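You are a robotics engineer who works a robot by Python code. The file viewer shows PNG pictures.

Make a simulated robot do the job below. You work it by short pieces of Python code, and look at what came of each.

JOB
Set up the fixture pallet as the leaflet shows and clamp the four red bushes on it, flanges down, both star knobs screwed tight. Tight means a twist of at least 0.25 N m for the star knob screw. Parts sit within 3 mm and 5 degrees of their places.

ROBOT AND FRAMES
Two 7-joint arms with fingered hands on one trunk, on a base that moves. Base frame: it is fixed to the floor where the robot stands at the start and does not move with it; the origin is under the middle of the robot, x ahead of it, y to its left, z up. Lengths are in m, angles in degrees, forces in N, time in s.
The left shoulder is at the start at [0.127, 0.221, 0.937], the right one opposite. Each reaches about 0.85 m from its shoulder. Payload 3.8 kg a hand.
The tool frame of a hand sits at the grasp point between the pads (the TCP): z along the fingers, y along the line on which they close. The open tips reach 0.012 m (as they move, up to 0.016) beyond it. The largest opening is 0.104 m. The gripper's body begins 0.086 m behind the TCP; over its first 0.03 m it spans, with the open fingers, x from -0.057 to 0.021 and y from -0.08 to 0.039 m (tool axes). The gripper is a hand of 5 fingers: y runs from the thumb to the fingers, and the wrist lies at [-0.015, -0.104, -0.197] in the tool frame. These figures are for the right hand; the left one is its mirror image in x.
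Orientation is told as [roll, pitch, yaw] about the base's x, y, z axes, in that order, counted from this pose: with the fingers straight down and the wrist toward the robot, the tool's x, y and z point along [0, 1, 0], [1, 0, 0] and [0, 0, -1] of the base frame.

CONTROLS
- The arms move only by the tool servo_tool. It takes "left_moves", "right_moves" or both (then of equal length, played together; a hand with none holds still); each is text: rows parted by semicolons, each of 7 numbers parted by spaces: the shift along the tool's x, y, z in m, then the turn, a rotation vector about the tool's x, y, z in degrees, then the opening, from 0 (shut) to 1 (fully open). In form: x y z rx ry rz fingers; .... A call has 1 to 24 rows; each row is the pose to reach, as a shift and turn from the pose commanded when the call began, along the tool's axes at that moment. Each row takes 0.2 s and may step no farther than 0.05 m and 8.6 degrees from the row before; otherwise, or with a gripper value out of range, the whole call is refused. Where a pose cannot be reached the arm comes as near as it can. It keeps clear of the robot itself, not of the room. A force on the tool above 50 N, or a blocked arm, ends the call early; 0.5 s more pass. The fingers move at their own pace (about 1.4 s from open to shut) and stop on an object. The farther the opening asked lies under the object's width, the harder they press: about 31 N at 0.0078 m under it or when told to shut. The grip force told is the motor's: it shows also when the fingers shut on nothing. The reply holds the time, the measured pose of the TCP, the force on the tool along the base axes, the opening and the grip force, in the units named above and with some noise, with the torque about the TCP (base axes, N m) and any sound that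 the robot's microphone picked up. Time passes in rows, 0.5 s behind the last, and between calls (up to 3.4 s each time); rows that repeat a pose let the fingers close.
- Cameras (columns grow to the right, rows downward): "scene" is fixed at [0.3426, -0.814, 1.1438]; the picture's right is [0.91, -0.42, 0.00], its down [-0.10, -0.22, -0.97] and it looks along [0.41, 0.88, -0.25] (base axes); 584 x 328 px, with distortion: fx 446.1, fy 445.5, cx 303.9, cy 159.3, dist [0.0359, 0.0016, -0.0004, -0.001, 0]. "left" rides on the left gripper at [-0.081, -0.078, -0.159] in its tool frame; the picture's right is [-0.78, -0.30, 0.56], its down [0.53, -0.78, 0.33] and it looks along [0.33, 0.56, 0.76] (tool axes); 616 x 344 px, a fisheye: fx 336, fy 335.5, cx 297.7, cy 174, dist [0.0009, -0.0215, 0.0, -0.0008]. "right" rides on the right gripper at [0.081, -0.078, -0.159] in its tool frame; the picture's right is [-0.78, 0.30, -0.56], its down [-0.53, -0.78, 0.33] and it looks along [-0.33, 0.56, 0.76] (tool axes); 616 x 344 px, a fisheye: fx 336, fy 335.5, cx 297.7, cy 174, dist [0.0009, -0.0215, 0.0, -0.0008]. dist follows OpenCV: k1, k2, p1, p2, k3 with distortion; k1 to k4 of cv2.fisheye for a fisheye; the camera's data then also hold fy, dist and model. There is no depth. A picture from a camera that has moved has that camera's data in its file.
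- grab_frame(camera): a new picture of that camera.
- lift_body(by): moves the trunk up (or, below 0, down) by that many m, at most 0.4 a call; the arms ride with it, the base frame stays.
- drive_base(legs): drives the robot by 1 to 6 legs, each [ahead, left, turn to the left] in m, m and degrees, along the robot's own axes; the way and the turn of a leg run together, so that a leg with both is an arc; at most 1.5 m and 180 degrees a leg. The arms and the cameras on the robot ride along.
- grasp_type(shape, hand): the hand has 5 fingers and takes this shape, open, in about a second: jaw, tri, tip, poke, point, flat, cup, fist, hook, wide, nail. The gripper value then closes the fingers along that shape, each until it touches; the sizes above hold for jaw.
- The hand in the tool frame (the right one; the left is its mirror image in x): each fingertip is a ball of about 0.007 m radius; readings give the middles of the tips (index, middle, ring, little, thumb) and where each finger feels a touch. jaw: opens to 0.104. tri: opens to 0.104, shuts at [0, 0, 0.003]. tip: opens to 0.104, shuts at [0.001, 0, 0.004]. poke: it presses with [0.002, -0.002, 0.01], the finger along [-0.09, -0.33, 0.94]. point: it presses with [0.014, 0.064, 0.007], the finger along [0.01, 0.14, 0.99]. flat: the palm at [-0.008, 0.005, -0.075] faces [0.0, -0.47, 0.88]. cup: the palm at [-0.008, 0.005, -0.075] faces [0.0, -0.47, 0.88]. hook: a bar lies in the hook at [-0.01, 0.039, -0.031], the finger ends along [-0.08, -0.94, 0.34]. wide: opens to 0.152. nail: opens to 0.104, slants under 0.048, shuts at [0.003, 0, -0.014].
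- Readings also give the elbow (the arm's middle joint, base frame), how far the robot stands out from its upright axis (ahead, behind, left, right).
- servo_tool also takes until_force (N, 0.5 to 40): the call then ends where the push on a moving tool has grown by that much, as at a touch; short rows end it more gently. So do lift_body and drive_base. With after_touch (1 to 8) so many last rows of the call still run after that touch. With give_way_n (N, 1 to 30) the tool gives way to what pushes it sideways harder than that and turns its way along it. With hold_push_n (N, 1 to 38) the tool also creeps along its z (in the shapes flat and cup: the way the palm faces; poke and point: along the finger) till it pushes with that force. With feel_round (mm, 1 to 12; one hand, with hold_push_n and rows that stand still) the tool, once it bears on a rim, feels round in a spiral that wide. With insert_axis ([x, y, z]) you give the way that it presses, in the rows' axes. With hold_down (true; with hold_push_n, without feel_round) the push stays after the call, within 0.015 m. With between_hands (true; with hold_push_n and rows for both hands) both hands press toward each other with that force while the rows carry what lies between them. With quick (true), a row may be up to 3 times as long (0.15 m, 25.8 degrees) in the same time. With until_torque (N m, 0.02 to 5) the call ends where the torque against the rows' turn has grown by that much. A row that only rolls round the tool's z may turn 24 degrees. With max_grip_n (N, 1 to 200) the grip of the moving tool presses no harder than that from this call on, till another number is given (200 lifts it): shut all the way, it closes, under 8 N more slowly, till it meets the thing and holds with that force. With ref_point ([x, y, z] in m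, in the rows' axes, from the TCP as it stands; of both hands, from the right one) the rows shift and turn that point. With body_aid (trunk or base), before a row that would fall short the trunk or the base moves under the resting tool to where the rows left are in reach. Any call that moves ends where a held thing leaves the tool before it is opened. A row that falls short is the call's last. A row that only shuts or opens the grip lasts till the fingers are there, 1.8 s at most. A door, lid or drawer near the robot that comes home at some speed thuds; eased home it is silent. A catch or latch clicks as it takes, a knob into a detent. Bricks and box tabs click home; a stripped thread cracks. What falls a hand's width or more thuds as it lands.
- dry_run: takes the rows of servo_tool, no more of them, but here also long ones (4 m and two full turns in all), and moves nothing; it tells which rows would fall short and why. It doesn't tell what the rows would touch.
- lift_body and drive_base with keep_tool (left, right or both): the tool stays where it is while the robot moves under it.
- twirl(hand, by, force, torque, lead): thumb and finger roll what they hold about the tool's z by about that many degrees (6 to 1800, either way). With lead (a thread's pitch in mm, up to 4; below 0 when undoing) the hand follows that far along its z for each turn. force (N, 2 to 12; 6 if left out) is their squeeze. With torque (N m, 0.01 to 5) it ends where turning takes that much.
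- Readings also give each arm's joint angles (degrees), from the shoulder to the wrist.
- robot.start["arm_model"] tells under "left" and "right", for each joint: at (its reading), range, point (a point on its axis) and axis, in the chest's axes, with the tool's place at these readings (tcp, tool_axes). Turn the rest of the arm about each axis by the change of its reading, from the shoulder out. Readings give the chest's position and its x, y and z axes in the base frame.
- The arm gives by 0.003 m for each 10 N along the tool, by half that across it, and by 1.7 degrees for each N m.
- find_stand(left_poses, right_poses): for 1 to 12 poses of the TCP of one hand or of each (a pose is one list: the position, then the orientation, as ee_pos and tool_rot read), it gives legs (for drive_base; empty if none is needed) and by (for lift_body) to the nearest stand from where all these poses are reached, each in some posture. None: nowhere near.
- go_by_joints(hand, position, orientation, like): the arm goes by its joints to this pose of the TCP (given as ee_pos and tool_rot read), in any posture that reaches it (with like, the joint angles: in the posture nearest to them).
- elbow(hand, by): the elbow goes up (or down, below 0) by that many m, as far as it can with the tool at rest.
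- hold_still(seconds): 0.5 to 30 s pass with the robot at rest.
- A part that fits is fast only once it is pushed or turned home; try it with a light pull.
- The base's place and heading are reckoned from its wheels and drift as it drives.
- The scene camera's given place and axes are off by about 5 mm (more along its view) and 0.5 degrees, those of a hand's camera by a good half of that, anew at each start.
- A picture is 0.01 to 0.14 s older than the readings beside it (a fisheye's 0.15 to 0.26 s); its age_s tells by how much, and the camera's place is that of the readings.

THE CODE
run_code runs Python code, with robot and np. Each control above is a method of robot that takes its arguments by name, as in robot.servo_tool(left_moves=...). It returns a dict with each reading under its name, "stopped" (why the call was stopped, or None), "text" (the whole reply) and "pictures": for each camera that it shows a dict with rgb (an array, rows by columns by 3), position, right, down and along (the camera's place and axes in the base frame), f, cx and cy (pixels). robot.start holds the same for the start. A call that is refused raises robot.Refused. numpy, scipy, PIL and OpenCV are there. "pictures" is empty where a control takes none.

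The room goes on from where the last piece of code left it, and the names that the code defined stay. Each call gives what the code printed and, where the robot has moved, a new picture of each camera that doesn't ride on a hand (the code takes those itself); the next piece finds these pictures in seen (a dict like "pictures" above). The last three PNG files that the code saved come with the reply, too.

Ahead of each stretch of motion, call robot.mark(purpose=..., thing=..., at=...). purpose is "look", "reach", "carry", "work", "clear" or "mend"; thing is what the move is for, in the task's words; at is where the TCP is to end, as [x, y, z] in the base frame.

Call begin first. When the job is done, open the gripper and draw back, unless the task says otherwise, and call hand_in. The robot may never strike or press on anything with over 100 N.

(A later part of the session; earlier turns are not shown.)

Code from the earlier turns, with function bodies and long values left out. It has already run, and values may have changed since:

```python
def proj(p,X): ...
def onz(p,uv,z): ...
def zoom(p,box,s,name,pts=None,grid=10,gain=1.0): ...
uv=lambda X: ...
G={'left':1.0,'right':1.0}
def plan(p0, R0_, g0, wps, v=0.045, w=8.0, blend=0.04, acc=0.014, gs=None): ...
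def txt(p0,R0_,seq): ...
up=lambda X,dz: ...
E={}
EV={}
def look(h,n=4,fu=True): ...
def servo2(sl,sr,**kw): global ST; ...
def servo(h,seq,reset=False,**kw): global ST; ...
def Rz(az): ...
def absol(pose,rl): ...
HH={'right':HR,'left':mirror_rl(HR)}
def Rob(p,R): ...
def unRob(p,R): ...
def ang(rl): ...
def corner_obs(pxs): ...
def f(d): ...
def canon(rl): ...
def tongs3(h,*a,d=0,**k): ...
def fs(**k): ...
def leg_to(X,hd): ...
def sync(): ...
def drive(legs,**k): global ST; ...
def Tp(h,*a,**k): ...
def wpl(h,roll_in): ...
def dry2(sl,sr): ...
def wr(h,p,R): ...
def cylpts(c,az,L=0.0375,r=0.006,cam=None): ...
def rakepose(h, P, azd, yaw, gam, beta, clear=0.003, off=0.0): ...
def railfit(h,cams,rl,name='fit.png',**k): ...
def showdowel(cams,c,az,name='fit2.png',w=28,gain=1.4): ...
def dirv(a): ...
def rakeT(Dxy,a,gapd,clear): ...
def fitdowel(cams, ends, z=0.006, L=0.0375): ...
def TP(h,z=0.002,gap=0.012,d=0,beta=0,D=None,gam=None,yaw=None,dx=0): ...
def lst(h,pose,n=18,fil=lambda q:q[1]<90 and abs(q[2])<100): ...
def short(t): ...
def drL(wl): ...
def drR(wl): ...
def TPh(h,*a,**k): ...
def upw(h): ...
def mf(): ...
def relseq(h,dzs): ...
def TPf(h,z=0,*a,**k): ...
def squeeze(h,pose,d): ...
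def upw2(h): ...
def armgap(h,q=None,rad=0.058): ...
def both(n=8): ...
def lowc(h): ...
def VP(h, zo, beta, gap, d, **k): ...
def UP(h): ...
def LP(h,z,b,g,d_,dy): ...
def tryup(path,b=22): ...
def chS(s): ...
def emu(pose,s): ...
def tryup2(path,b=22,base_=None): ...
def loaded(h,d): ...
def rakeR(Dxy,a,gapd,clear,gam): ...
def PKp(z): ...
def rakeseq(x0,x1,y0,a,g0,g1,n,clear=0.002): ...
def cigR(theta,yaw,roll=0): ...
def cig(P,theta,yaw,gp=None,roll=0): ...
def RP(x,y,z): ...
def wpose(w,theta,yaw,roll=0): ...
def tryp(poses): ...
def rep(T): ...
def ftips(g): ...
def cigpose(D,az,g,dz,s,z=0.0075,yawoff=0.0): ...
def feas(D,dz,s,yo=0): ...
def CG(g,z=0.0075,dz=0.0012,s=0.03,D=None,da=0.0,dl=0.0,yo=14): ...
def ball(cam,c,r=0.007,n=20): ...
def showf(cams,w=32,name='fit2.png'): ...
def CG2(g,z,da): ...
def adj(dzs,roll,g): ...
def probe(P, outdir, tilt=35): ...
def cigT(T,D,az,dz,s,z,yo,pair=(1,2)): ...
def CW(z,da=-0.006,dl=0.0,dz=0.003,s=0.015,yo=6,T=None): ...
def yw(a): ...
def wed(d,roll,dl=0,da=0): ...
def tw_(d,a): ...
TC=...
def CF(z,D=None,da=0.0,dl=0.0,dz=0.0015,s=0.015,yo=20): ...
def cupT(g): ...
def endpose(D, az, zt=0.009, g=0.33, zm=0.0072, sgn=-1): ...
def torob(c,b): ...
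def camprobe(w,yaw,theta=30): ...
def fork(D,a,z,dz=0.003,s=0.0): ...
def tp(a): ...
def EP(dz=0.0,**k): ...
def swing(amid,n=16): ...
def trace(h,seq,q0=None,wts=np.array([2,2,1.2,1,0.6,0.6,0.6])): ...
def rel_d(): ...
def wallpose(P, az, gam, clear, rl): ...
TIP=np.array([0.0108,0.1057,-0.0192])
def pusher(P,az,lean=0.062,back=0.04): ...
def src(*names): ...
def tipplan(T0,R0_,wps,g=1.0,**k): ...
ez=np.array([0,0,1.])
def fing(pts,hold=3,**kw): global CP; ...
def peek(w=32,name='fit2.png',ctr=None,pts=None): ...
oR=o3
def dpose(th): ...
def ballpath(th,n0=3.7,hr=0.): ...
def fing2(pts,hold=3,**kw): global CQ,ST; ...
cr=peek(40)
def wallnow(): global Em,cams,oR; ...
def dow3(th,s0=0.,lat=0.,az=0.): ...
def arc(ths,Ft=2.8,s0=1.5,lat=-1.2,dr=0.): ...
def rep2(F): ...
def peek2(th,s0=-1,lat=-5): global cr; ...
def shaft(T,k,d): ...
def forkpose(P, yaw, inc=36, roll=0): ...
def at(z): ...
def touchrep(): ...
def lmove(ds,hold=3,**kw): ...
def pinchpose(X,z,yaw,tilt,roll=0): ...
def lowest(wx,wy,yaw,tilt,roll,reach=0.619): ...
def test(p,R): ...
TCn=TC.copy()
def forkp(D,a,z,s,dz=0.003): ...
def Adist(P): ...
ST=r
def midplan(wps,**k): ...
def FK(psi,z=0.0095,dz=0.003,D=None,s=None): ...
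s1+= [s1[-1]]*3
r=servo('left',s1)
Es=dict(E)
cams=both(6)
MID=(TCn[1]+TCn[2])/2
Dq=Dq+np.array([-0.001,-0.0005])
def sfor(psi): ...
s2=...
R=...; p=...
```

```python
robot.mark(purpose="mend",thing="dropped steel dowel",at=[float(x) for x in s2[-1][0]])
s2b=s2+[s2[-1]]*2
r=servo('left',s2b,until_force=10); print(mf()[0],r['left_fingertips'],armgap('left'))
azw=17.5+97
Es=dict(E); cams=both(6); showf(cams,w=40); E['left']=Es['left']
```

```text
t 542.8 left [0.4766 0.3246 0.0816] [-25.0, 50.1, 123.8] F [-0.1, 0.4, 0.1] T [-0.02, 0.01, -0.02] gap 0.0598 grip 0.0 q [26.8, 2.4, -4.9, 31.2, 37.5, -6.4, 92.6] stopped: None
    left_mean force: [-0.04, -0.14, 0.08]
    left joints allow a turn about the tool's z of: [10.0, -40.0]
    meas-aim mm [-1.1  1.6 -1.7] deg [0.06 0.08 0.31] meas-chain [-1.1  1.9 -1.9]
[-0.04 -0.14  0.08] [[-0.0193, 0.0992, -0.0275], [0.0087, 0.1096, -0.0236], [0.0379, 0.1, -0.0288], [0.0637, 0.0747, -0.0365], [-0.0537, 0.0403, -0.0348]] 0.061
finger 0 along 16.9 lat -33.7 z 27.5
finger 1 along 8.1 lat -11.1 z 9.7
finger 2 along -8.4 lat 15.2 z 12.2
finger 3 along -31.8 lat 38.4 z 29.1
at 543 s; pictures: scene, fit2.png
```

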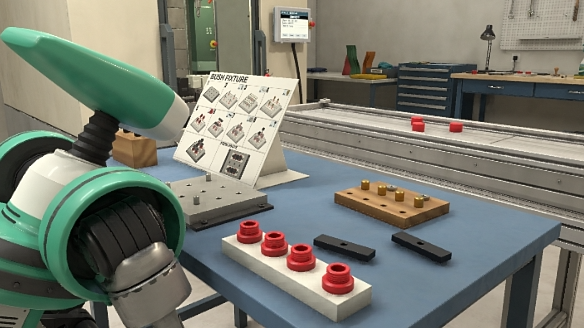

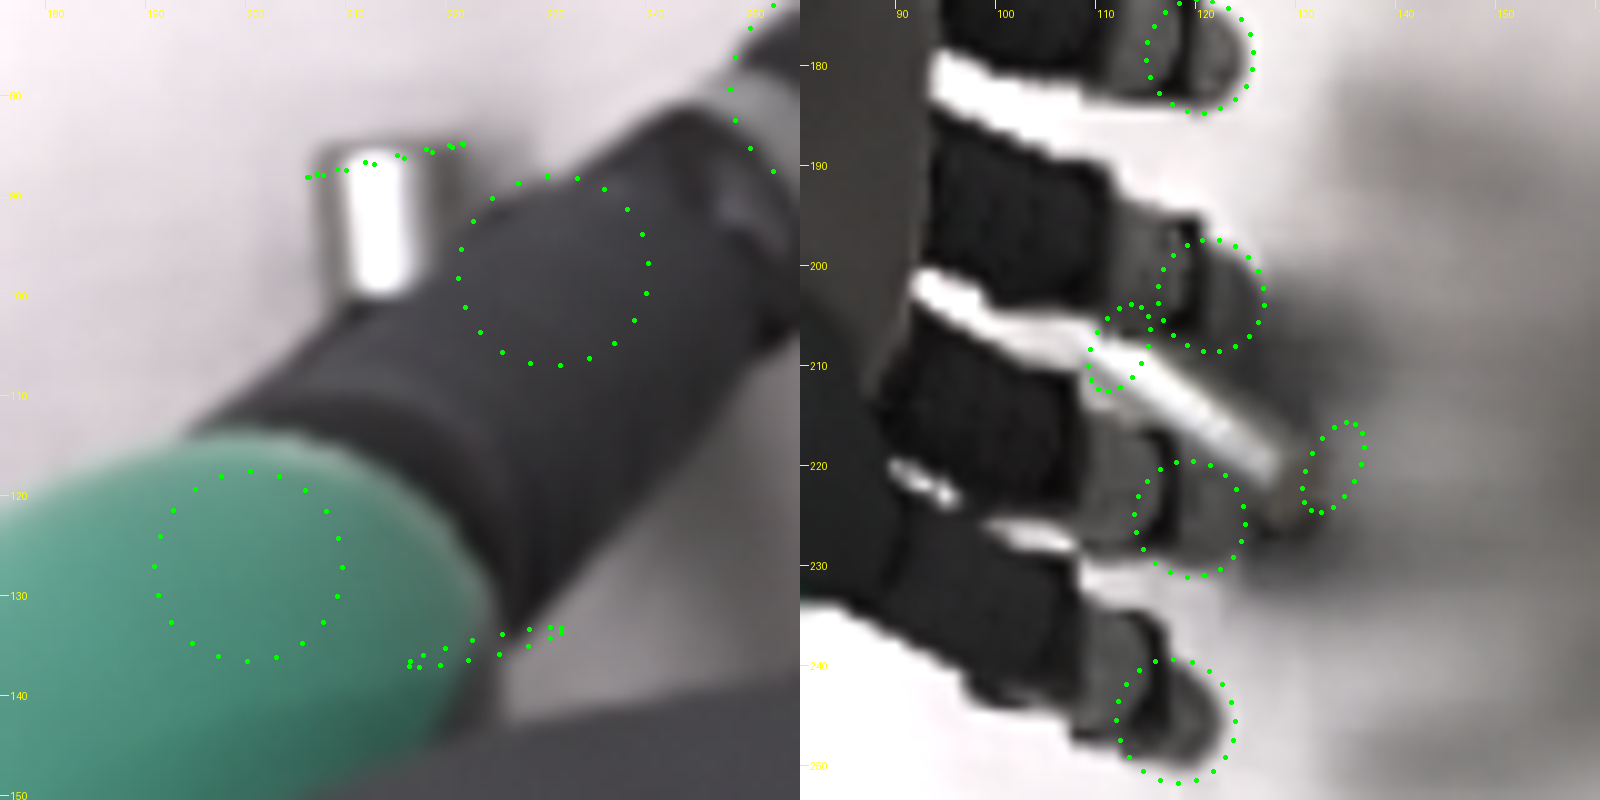

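```python
c_,az_,L_=fitdowel([cams[0]],[[(215.4,99.0),(213.8,85.3)]]); print(az_-17.5)
e_l=onz(cams[0],(213.8,85.3),0.006)[0]; e_r=onz(cams[1],(130.3,222.6),0.006)[0]; e_r2=onz(cams[1],(116,211.6),0.006)[0]
print(unRob(e_l,np.eye(3))[0],unRob(e_r,np.eye(3))[0],unRob(e_r2,np.eye(3))[0],np.linalg.norm(e_l-e_r),np.degrees(np.arctan2(*(e_l-e_r)[1::-1]))-17.5,np.degrees(np.arctan2(*(e_r2-e_r)[1::-1]))-17.5)
Dn=(e_l+e_r)/2; azw=np.degrees(np.arctan2(*(e_l-e_r)[1::-1])); Dq=unRob(Dn,np.eye(3))[0][:2]; print(Dq,uv(Dn))
showf(cams,w=40)
```

```text
[[array([0.3437, 0.2719, 0.006 ]), array([0.3432, 0.2822, 0.006 ])]]
92.45745325257515
[0.3432 0.2822 0.006 ] [0.3429 0.2462 0.006 ] [0.3429 0.2736 0.006 ] 0.0360055965856529 89.52497650656771 90.13816723139628
[0.3431 0.2642] [0.4974 0.235  0.006 ]
finger 0 along 20.5 lat -34.5 z 27.4
finger 1 along 8.8 lat -13.2 z 9.5
finger 2 along -11.0 lat 10.8 z 12.0
finger 3 along -37.0 lat 30.8 z 28.9
at 543 s; pictures: fit2.png
```

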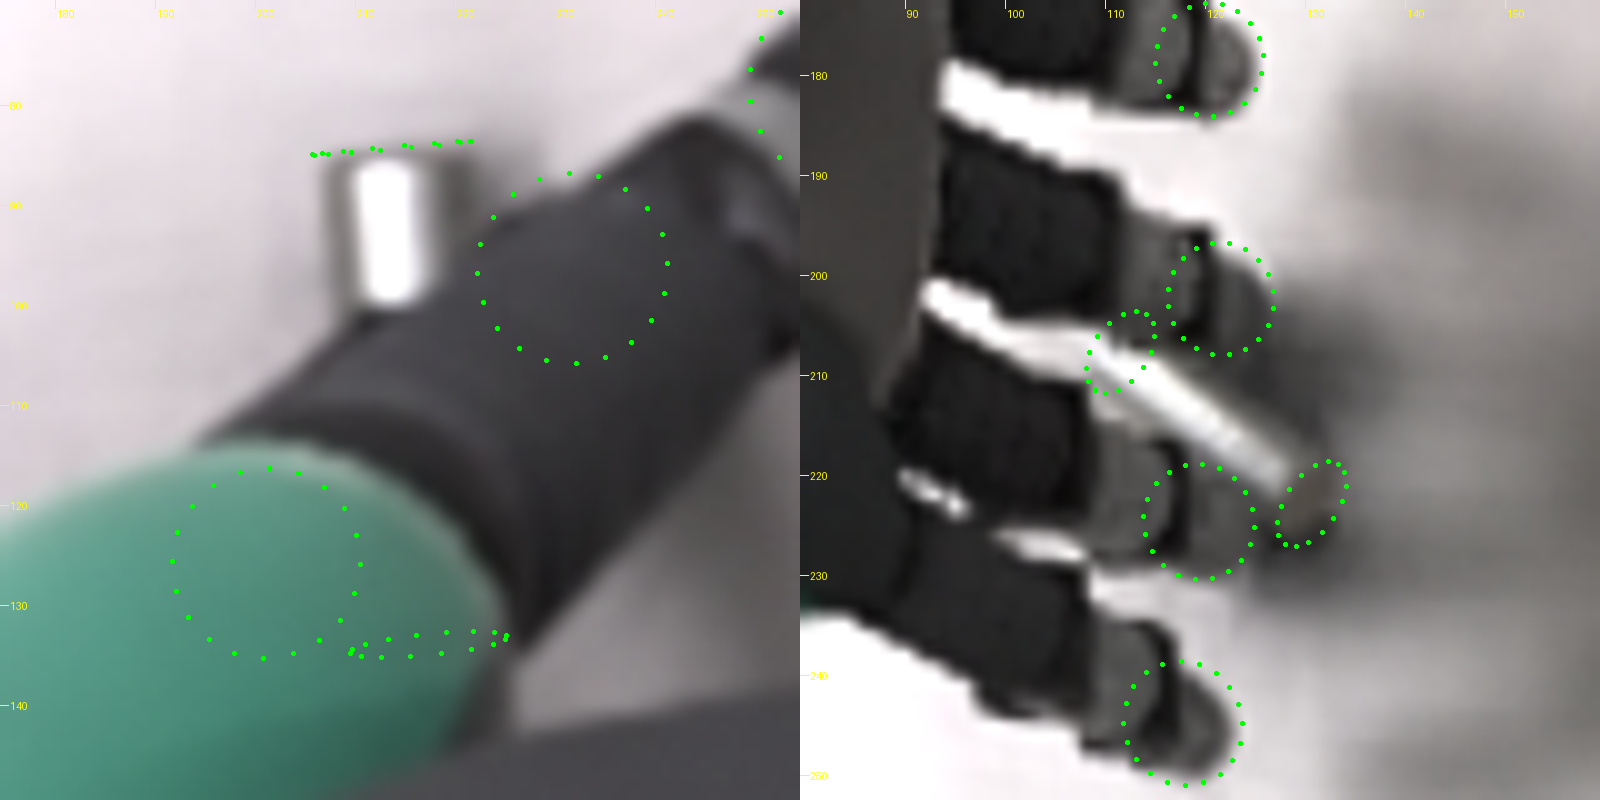

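```python
s3=[FK(psi,z=0.010,dz=0.003)+(1.0,) for psi in (127,121,114,107,102,100)]
assert 'every row' in robot.dry_run(left_moves=txt(*E['left'],s3))['text']
robot.mark(purpose="mend",thing="dropped steel dowel",at=[float(x) for x in s3[-1][0]-0.14*np.r_[dirv(17.5),0]])
r=servo('left',s3)
r=drive([[-0.14,0.,0.]],until_force=8)
Dn=RP(Dq[0],Dq[1],0.006); azw=ST['robot x, y, heading'][2]+90
Es=dict(E); cams=both(6); showf(cams,w=40); print(uv(Dn))
```

```text
t 544.5 left [0.4461 0.2887 0.0734] [-21.2, 44.2, 95.5] F [-0.6, -0.5, 0.7] T [0.0, 0.01, -0.01] gap 0.0598 grip 0.0 q [27.6, 9.7, -27.4, 33.0, 41.3, -10.5, 81.5] stopped: None
    left joints allow a turn about the tool's z of: [20.0, -40.0]
    meas-aim mm [ 0.5  0.3 -0.1] deg [-0.17 -0.   -0.12] meas-chain [-0.   1.4 -1.2]
t 548.6 [0.0198, -0.0255, 17.5] [ 0.0114 -0.0302  0.    ] None F [-0.3, -0.4, 0.0] [0.0, 0.4, -2.8] out [0.438, 0.376, 0.347, 0.363]
finger 0 along -5.0 lat -46.3 z 27.7
finger 1 along -2.0 lat -21.8 z 10.5
finger 2 along -6.7 lat 8.9 z 12.9
finger 3 along -20.4 lat 39.3 z 28.9
[0.3531 0.2358 0.006 ]
at 549 s; pictures: scene, fit2.png
```

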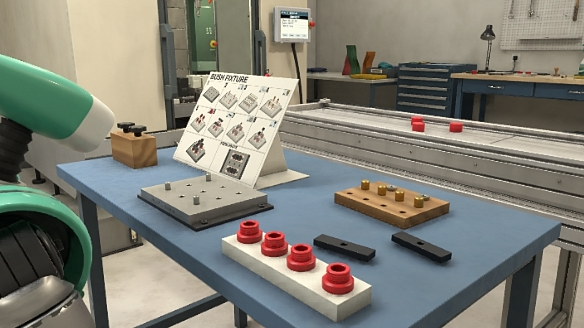

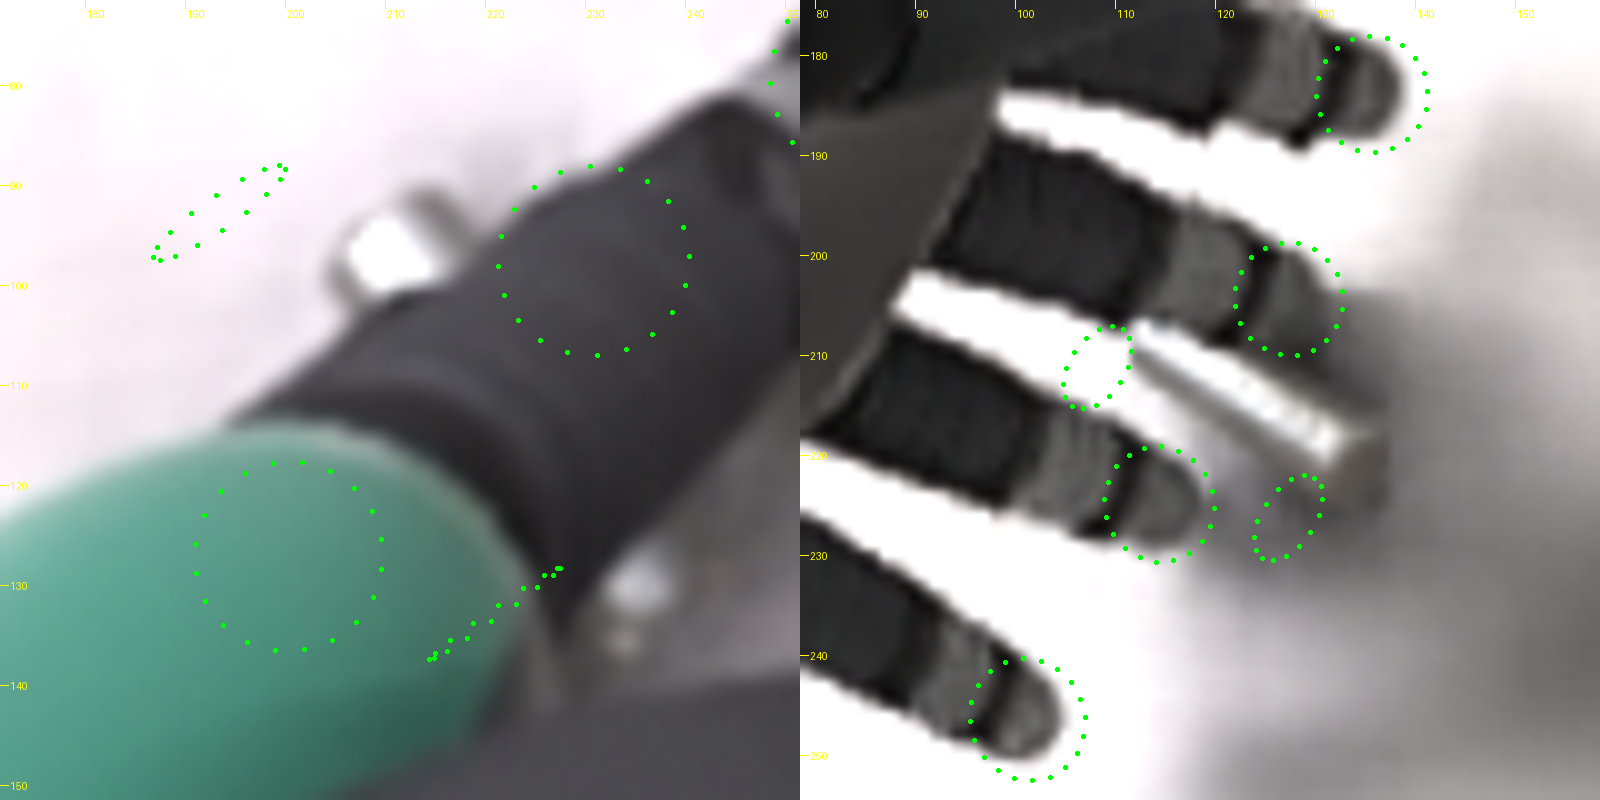

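```python
e_l=onz(cams[0],(208.5,94.3),0.006)[0]; e_r=onz(cams[1],(133.6,221.5),0.006)[0]; e_r2=onz(cams[1],(120,211.8),0.006)[0]
print(np.linalg.norm(e_l-e_r),np.degrees(np.arctan2(*(e_l-e_r)[1::-1])),np.degrees(np.arctan2(*(e_r2-e_r)[1::-1])))
Dn=(e_l+e_r)/2; azw=107.5; print(uv(Dn))
p,R=E['left']
seq=[(up(p,z),R,1.0) for z in (0.003,0.009,0.017,0.023,0.025)]
robot.mark(purpose="mend",thing="dropped steel dowel",at=[float(x) for x in seq[-1][0]])
r=servo('left',seq)
hd=azw-97.5; Xb=Dn[:2]-(Rz(hd)@np.array([0.343,0.11,0]))[:2]; leg=leg_to(Xb,hd); print(leg,uv(np.r_[Xb,0]))
robot.mark(purpose="mend",thing="dropped steel dowel",at=[float(x) for x in np.r_[Xb,0]+Rz(hd)@unRob(*E['left'])[0]])
r=drive([leg])
r=robot.grasp_type(shape='flat',hand='left'); ST=r; G['left']=1.0
cams=both(8); showdowel(cams,Dn,azw); print(r['robot x, y, heading'],unRob(Dn,np.eye(3))[0])
o2=railfit('right',cams,oR)
```

```text
0.03262551478228578 108.76044650160935 108.98108433168453
[0.3623 0.2303 0.006 ]
t 550.1 left [0.3142 0.246  0.0992] [-21.2, 44.1, 95.6] F [-0.7, -0.5, -0.7] T [0.0, 0.03, 0.0] gap 0.0598 grip 0.2 q [18.4, 10.3, -17.8, 50.1, 25.4, -19.3, 89.7] stopped: None
    left joints allow a turn about the tool's z of: [40.0, -60.0]
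    meas-aim mm [-0.1  1.6  1.1] deg [-0.1   0.19 -0.03] meas-chain [-0.1  1.6  1.1]
[-0.014935946253277857, 0.19396197520316472, -7.5] [0.0082 0.1641 0.    ]
t 552.0 [-0.037, 0.158, 10.0] [0.0114 0.1619 0.    ] None F [0.1, 0.9, -0.4] [-0.8, -0.5, -3.4] out [0.439, 0.381, 0.357, 0.363]
[-0.0369, 0.1576, 10.1] [0.3398 0.1117 0.006 ]
fitbox: shift [ 1.3 -1.3  4.2] turn [-0.1 -2.4 -0.4] n 85 inl 69
right in hand [-36.9  -8.8  52. ] (np.float64(-32.46), np.float64(-3.79)) normal [ 0.052 -0.998 -0.045] | robot: bottom [355.8  33.4  41.9] axis [-0.145 -0.038 -0.989] yaw 10.4
at 553 s; pictures: scene, fit2.png, fit.png
```

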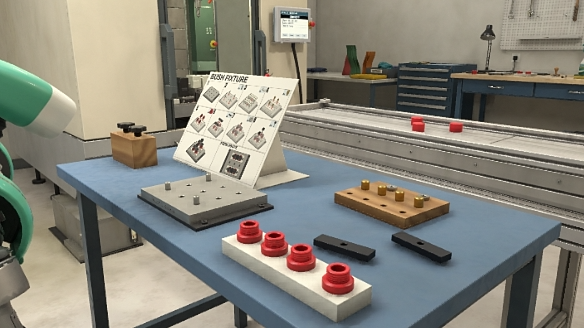

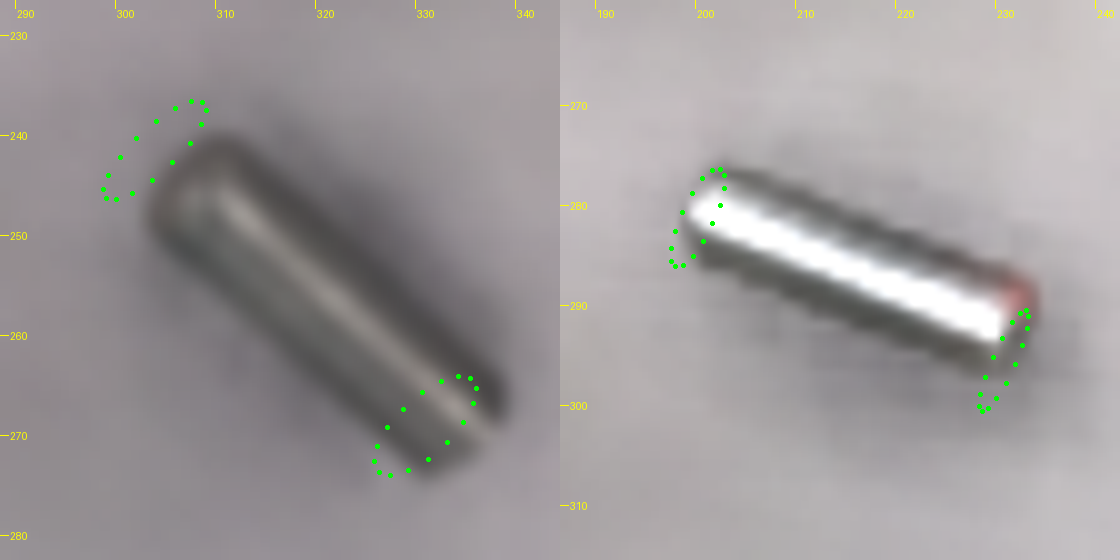

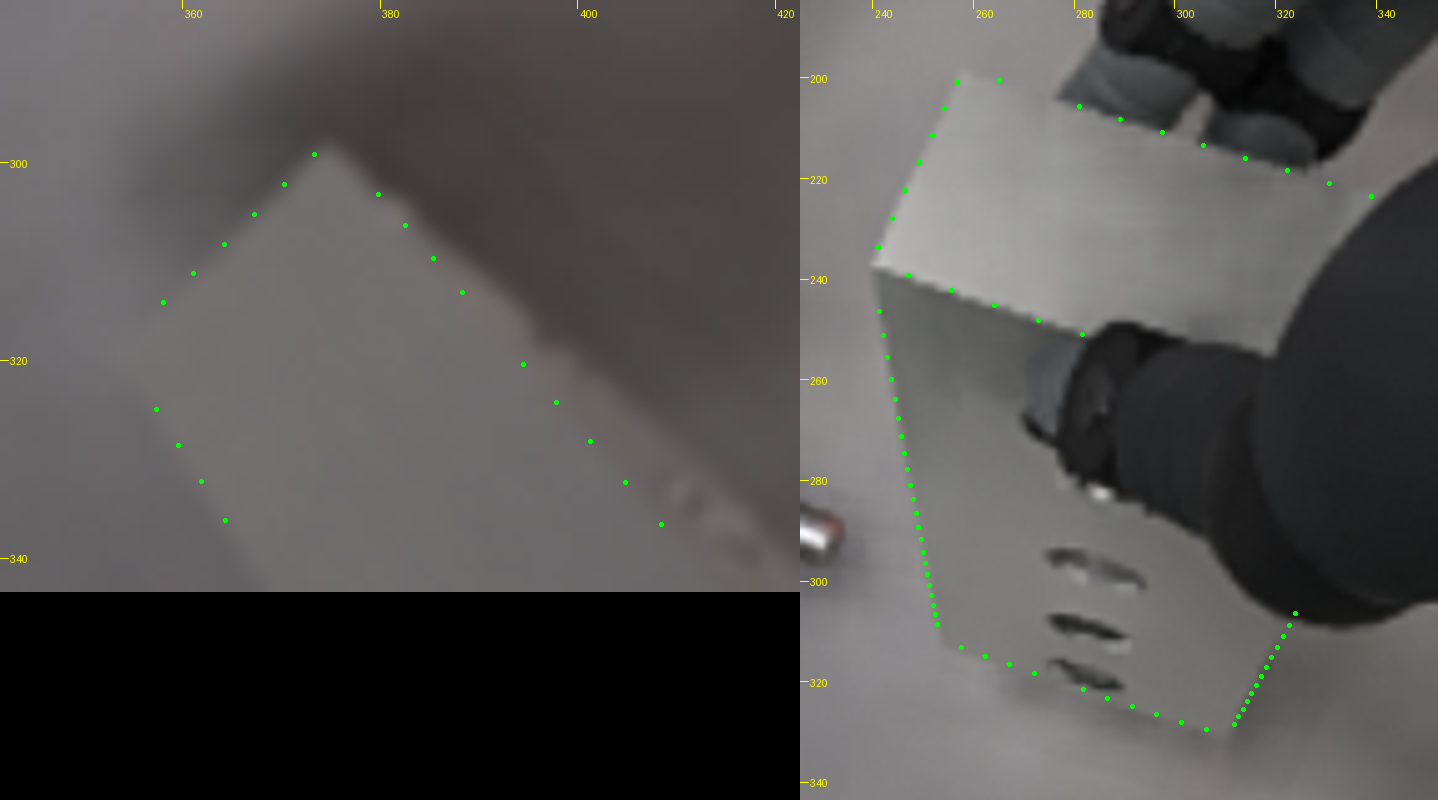

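```python
hd=ST['robot x, y, heading'][2]
Dn,azw,L_=fitdowel(cams,[[(334.5,269.3),(306.8,244.8)],[(232,292),(200.8,280.5)]]); print(azw-hd,L_)
Dq=unRob(Dn,np.eye(3))[0][:2]; aq=azw-hd
oR=((oR[0]+o2[0])/2,o2[1])
Wf=Dq-0.0215*dirv(aq)+0.001*dirv(aq-90)
pw0,Rw=Rob(*wallpose(Wf,aq,-11.5,0.0,oR)); print(wr('right',*unRob(pw0,Rw)))
sr=plan(*E['right'],0,[(up(pw0,0.018),Rw,0),(up(pw0,0.006),Rw,0)],v=0.015,w=5,acc=0.005,blend=0.012)
P0=np.r_[Dq+0.039*dirv(aq),0.020]
pl,Rl=Rob(*pusher(P0,aq))
sl=tipplan(E['left'][0]+E['left'][1]@TIP,E['left'][1],[(RP(*P0),Rl)],v=0.025,w=7.5,acc=0.008)
for q,m in trace('left',sl): print(q.round(0),round(m,1))
for q,m in trace('right',sr): print(q.round(0),round(m,1))
ok=dry2(sl,sr+[(up(pw0,-0.004),Rw,0)])
if ok:
    robot.mark(purpose="mend",thing="dropped steel dowel",at=[float(x) for x in sl[-1][0]])
    r=servo2(sl+[sl[-1]]*2,sr); print(mf())
    cams=both(8); showf(cams[1:],w=40); o2=railfit('right',cams,oR)
```

```text
[[array([0.3446, 0.0909, 0.006 ]), array([0.3377, 0.1262, 0.006 ])], [array([0.3462, 0.0942, 0.006 ]), array([0.3384, 0.1303, 0.006 ])]]
101.64800786647054 0.036431628083801404
(array([ 0.3309, -0.0632,  0.3135]), np.float64(0.6042121827833732))
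[ 19.  10. -19.  50.  27. -19.  89.] 33.3
[ 19.  10. -20.  50.  32. -20.  87.] 33.2
[ 20.  10. -21.  49.  39. -20.  84.] 32.8
[ 20.   9. -22.  47.  47. -20.  79.] 32.2
[ 21.   8. -22.  45.  55. -21.  74.] 31.1
[ 22.   7. -23.  43.  61. -21.  70.] 30.3
[ 23.   7. -23.  42.  64. -22.  67.] 29.8
[ 46.  19. -86.  61. 130.  14. -43.] 33.6
[ 46.  17. -86.  58. 130.  13. -43.] 33.6
[ 46.  14. -85.  54. 130.  11. -42.] 34.4
[ 46.  10. -84.  49. 126.   8. -39.] 33.3
[ 45.   8. -81.  44. 112.   6. -28.] 30.8
[ 45.   7. -81.  42. 100.   6. -16.] 29.6
every row is in reach
t 555.6 left [0.2912 0.3048 0.1073] [-15.5, 61.9, 99.4] F [0.5, 0.1, -0.2] T [0.04, 0.0, 0.01] gap 0.0 grip 0.0 q [23.0, 8.1, -25.6, 42.4, 64.8, -20.9, 69.4] stopped: None
    left_mean force: [0.04, -0.09, 0.09]
    left joints allow a turn about the tool's z of: [0.0, -20.0]
    right joints allow a turn about the tool's z of: [0.0, 0.0]
t 555.6 right [0.3292 0.2943 0.1499] [32.5, 7.6, 22.7] F [-0.5, 0.0, -2.6] T [0.02, -0.08, 0.03] gap 0.0129 grip 27.5 q [40.7, 6.6, -70.5, 43.2, 114.3, 2.5, -40.5] stopped: None
    right_mean force: [0.19, 0.48, -2.28]
    right_touch: [[0.01, 0.0114, 0.0027], [-0.0122, 0.0101, 0.0036], -, -, [-0.0018, -0.0166, 0.0031]]
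    left joints allow a turn about the tool's z of: [0.0, -20.0]
    right joints allow a turn about the tool's z of: [0.0, 0.0]
[array([ 0.04, -0.09,  0.09]), array([ 0.19,  0.48, -2.28])]
finger 0 along 43.2 lat -20.9 z 33.6
finger 1 along 43.3 lat 0.4 z 20.3
finger 2 along 41.4 lat 22.6 z 26.2
finger 3 along 41.4 lat 48.2 z 50.8
fitbox: shift [ 0.5  0.3 -1.3] turn [0.3 1.  3.3] n 126 inl 85
right in hand [-38.   -8.2  55.3] (np.float64(-32.44), np.float64(-4.59)) normal [ 0.011 -0.996 -0.088] | robot: bottom [353.   60.2   7.8] axis [-0.205 -0.048 -0.978] yaw 14.9
at 556 s; pictures: scene, fit2.png, fit.png
```

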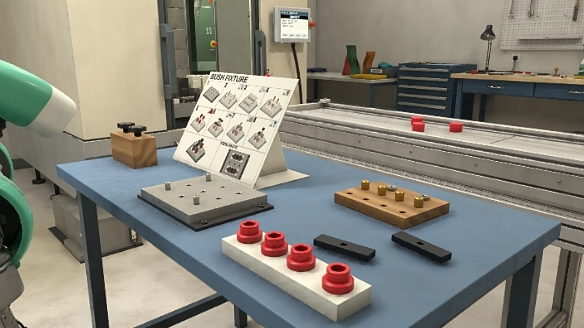

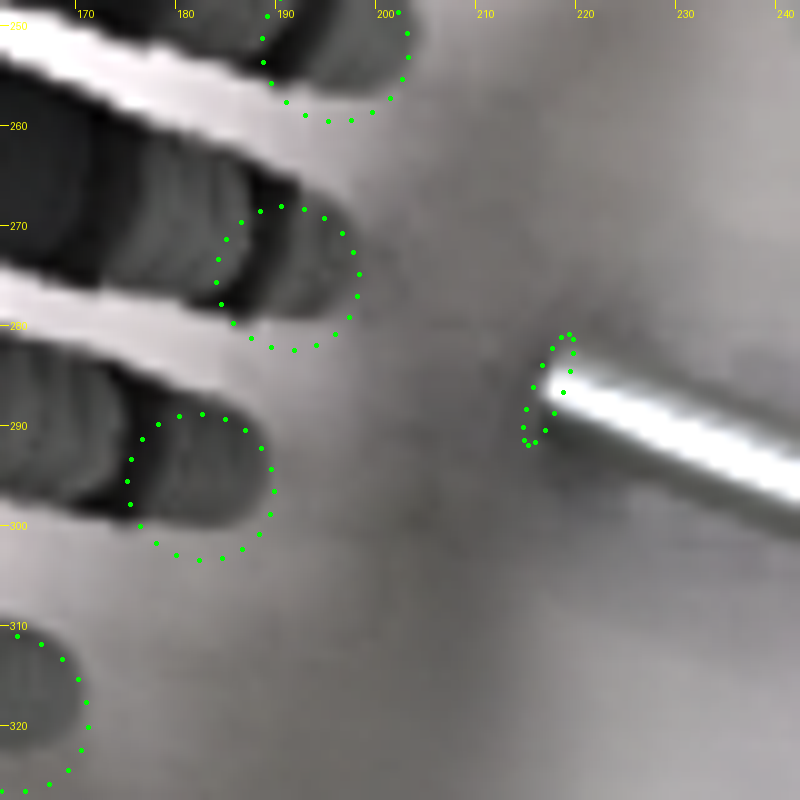

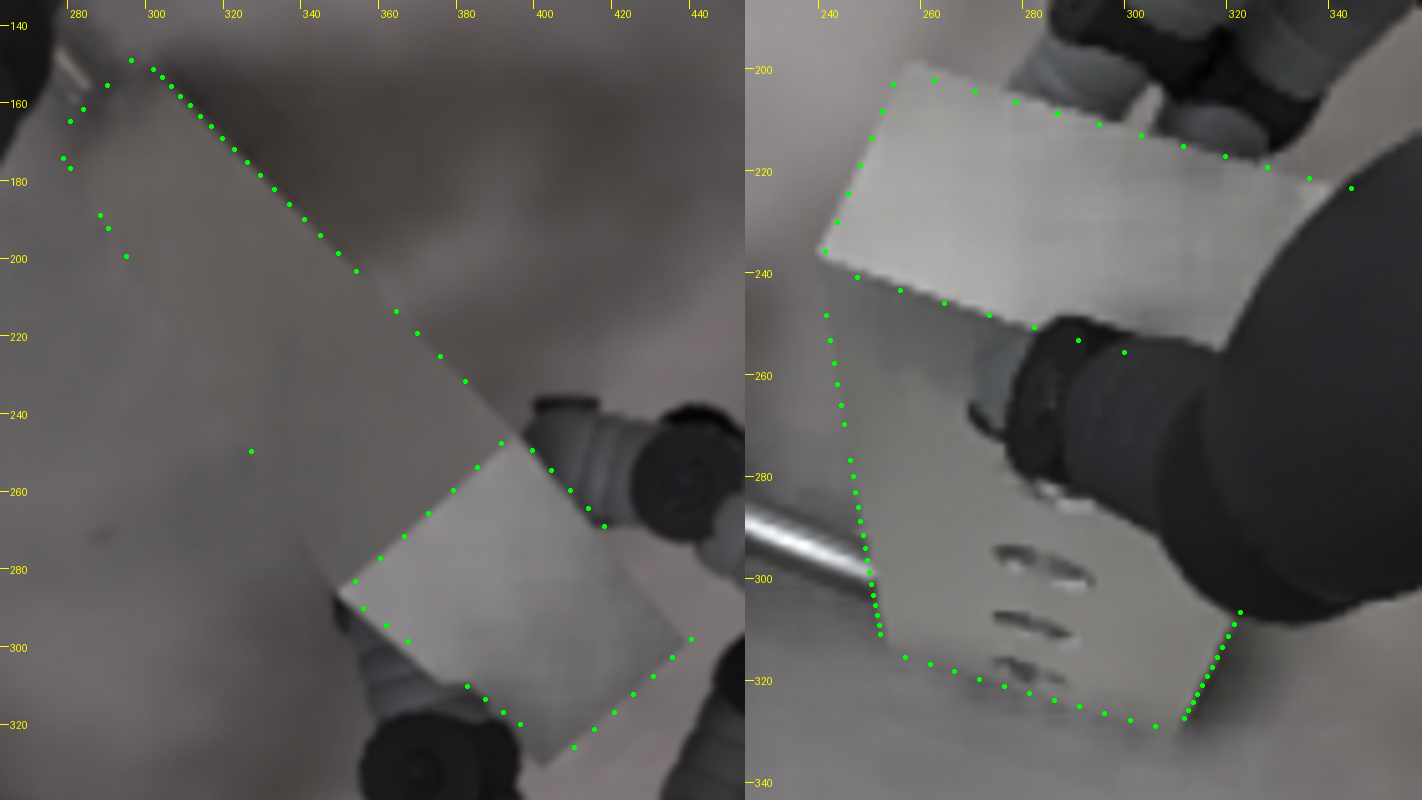

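```python
oR=o2; HH['right']=oR
ea=np.r_[dirv(azw),0]; el=np.cross(ez,ea)
p,R=E['right']; sh=0.0015*ea
robot.mark(purpose="mend",thing="dropped steel dowel",at=[float(x) for x in up(p+sh,-0.007)])
seq=[(up(p+sh*k,-z),R,0) for k,z in ((0.6,0.002),(1,0.0035),(1,0.0045),(1,0.0053),(1,0.006),(1,0.0067),(1,0.0074),(1,0.008))]
r=servo('right',seq,until_force=7)
pl,Rl=E['left']; Tn=pl+Rl@TIP
tgt=np.r_[Dn[:2]+0.033*dirv(azw)+0.0018*dirv(azw+90),0.0108]
sl=[(Tn+(tgt-Tn)*k-Rl@TIP,Rl,1.0) for k in (0.2,0.5,0.8,1,1,1,1)]
p,R=E['right']; sr=[(up(p,-z),R,0) for z in ((0.0006,0.0012,0.0015) if r['stopped'] else (0,0,0))]
if dry2(sl,sr):
    robot.mark(purpose="mend",thing="dropped steel dowel",at=[float(x) for x in sl[-1][0]])
    r=servo2(sl,sr); print(mf())
    Es=dict(E); cams=both(8); showf(cams[1:],w=35); o2=railfit('right',cams,oR); Em=dict(E); E.update(Es)
```

```text
t 558.0 right [0.3302 0.295  0.143 ] [32.3, 7.7, 22.7] F [0.5, 0.0, -2.0] T [-0.01, -0.02, -0.01] gap 0.0128 grip 28.0 q [36.2, 1.7, -54.6, 38.8, 106.9, -3.3, -48.9] stopped: stopped in row 8 (right hand): the force on the tool changed by as much as was asked; the commanded pose now lies on the row's line, as far along as the tool got
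    right_touch: [[0.0117, 0.0113, 0.0033], [-0.0104, 0.0102, 0.003], -, -, [0.0, -0.0172, 0.0033]]
    right joints allow a turn about the tool's z of: [0.0, 0.0]
    stopped in row 8 (right hand): the force on the tool changed by as much as was asked; the commanded pose now lies on the row's line, as far along as the tool got
    meas-aim mm [ 0.9 -0.5  1.5] deg [-0.11  0.1  -0.07] meas-chain None
every row is in reach
t 559.7 left [0.2925 0.2966 0.0969] [-15.6, 61.9, 99.4] F [-0.3, 1.1, -0.8] T [-0.01, -0.02, 0.02] gap 0.0 grip 0.1 q [26.3, 5.0, -24.4, 34.5, 71.5, -19.5, 59.9] stopped: None
    left_mean force: [-0.36, -0.42, 0.22]
    left joints allow a turn about the tool's z of: [0.0, -20.0]
    right joints allow a turn about the tool's z of: [0.0, 0.0]
t 559.7 right [0.3305 0.2957 0.1433] [32.8, 7.9, 22.8] F [0.7, -1.4, 7.8] T [-0.05, 0.16, 0.05] gap 0.0128 grip 28.0 q [35.9, 0.5, -52.0, 37.5, 106.7, -4.6, -51.2] stopped: None
    right_mean force: [0.61, -1.16, 6.62]
    right_touch: [[0.0108, 0.0109, 0.0035], [-0.0099, 0.0094, 0.0029], -, -, [-0.0004, -0.0174, 0.0049]]
    left joints allow a turn about the tool's z of: [0.0, -20.0]
    right joints allow a turn about the tool's z of: [0.0, 0.0]
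[array([-0.36, -0.42,  0.22]), array([ 0.61, -1.16,  6.62])]
finger 0 along 34.8 lat -19.5 z 24.8
finger 1 along 34.9 lat 1.8 z 11.4
finger 2 along 33.0 lat 24.1 z 17.2
finger 3 along 33.1 lat 49.6 z 41.8
fitbox: shift [-0.8  1.5  1.2] turn [-0.8 -0.5 -3.1] n 140 inl 94
right in hand [-35.9  -8.5  55.2] (np.float64(-32.74), np.float64(-4.41)) normal [ 0.056 -0.997 -0.056] | robot: bottom [352.6  64.1   3.9] axis [-0.205 -0.047 -0.978] yaw 11.8
at 560 s; pictures: scene, fit2.png, fit.png
```

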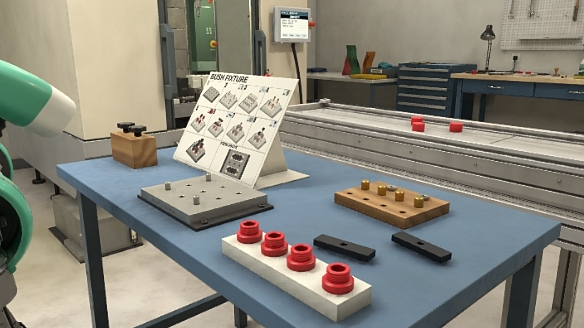

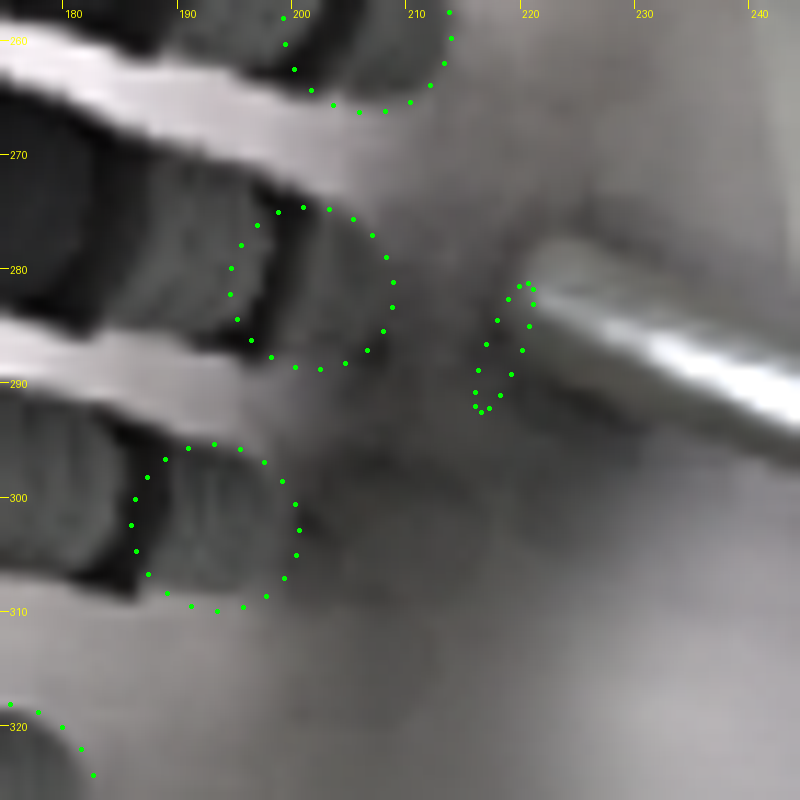

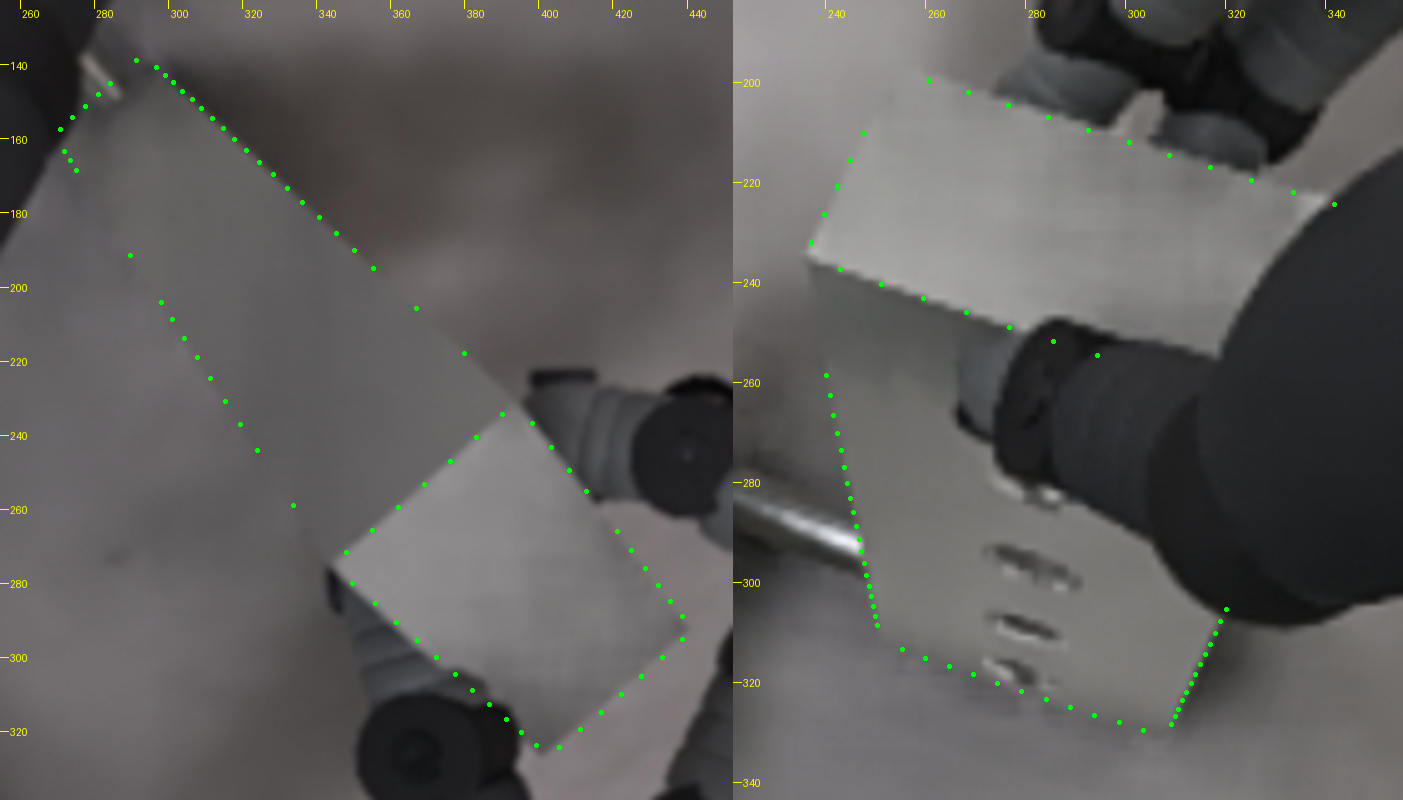

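```python
oR=o2; c=cams[1]
zoom(c,(190,260,260,320),14,'fit2.png',gain=1.5)
cB,RB=absol(c['tool'],oR); n=RB[:,1]*np.sign(RB[:,1]@ea); f=cB+RB[:,0]*0.078+0.028*n
e2=np.r_[n[:2]/np.linalg.norm(n[:2]),0]; l2=np.cross(ez,e2); M2=np.c_[e2,l2,ez]; W0=np.r_[f[:2],0]
print('wall az',np.degrees(np.arctan2(e2[1],e2[0]))-hd)
for px,z in (((221.3,282.5),0.006),((245,291.6),0.006),((202,280.3),0.0095)):
    print((M2.T@(onz(c,px,z)[0]-W0)*1000).round(1))
```

```text
wall az 101.881395787917
[37.4 -4.1  6. ]
[12.4 -3.9  6. ]
[55.4  1.2  9.5]
at 560 s; pictures: fit2.png
```

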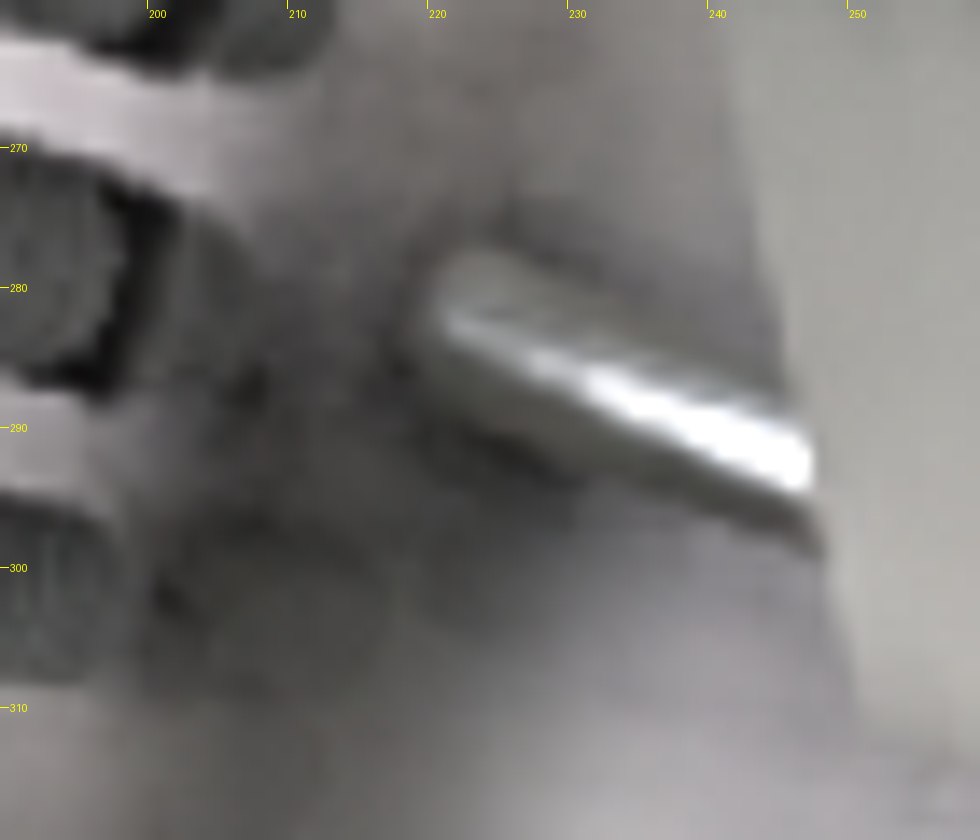

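```python
Rl0=E['left'][1]; CQ=np.array([56.1,1.9,10.0,0.]); B0=(E['left'][0]+Rl0@TIP)-M2@CQ[:3]/1000
F=fing2([(54.5,-0.5,9.9,0),(51.5,-2.8,9.8,0),(48,-3.3,9.8,0),(45,-3.3,9.8,0),(42.5,-3.3,9.8,0),(41,-3.3,9.8,0)],hold=3); rep2(F)
def peek2(th,s0=-1,lat=-4):
    global cr
    Es=dict(E); EVs=dict(EV); EV['right']=None; c=look('right',8); E.update(Es); EV.update(EVs); cr=c
    zoom(c,(195,255,265,325),12,'fit2.png',gain=1.5,pts=proj(c,dow3(th,s0,lat)))
peek2(0)
```

```text
t 562.0 cmd [41.  -3.3  9.8  0. ] meas [42.4 -4.1  8.9] F [ 1.74  0.18 -0.39] right F [-1.01 -1.2   8.61] touch [None, [0.0109, 0.1048, -0.0166], None, None, None] None []
   |F| 1.8 angle -13 finger defl [ 3.3 -0.4 -0.6]
at 562 s; pictures: scene, fit2.png
```

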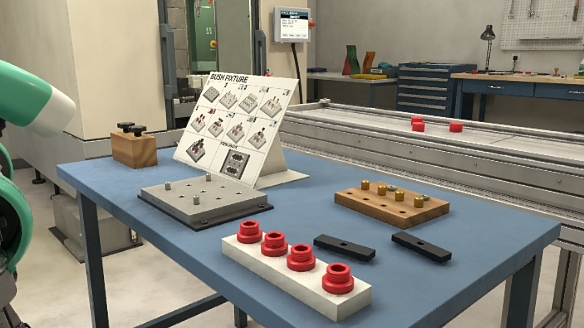

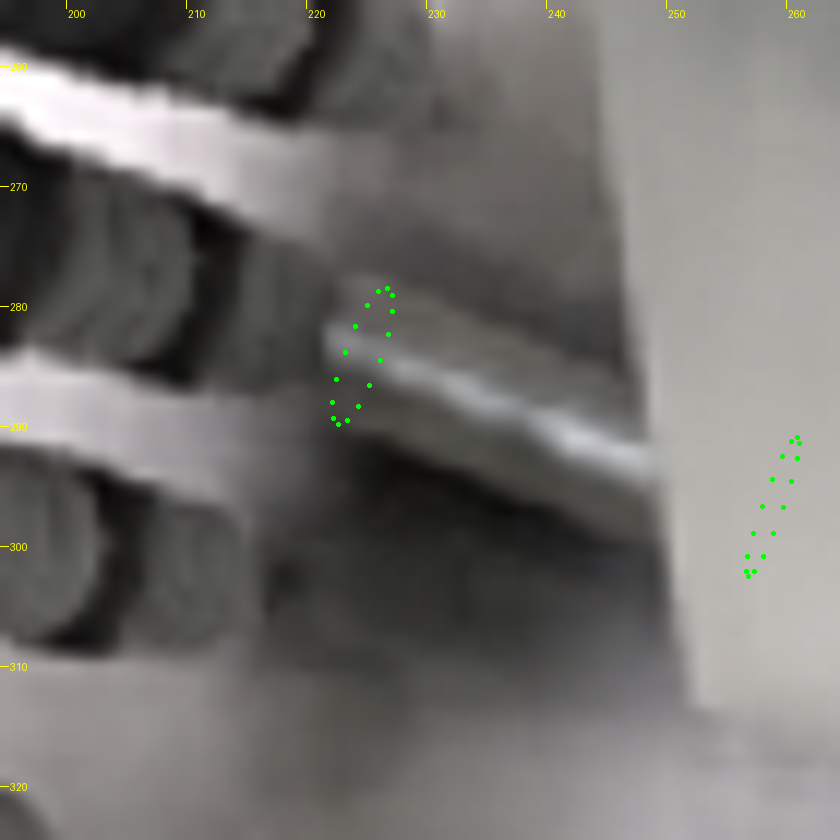

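```python
A_=[(40.6,11.8,0),(40.2,14.5,0),(39.6,17.5,0),(38.8,20.6,0),(37.7,23.7,0),(36.1,26.7,0.3),(34.1,29.4,0.8),(32.3,31.4,1.3),(30.6,33.0,1.8),(28.6,34.7,2.4),(26.9,36.0,2.9),(25.2,37.0,3.4),(23.6,37.8,3.9)]
F=fing2([(s_-0.4,-3.0 if z_<20 else -2.7,z_,h_) for s_,z_,h_ in A_],hold=2); rep2(F)
peek2(68)
```

```text
t 565.2 cmd [23.2 -2.7 37.8  3.9] meas [22.1 -3.8 39. ] F [ 4.82 -0.1   7.47] right F [-2.37 -0.01 12.98] touch [None, [0.0115, 0.1069, -0.0134], None, None, None] None []
   |F| 8.9 angle 57 finger defl [-2.7 -0.   0.5]
at 565 s; pictures: scene, fit2.png
```

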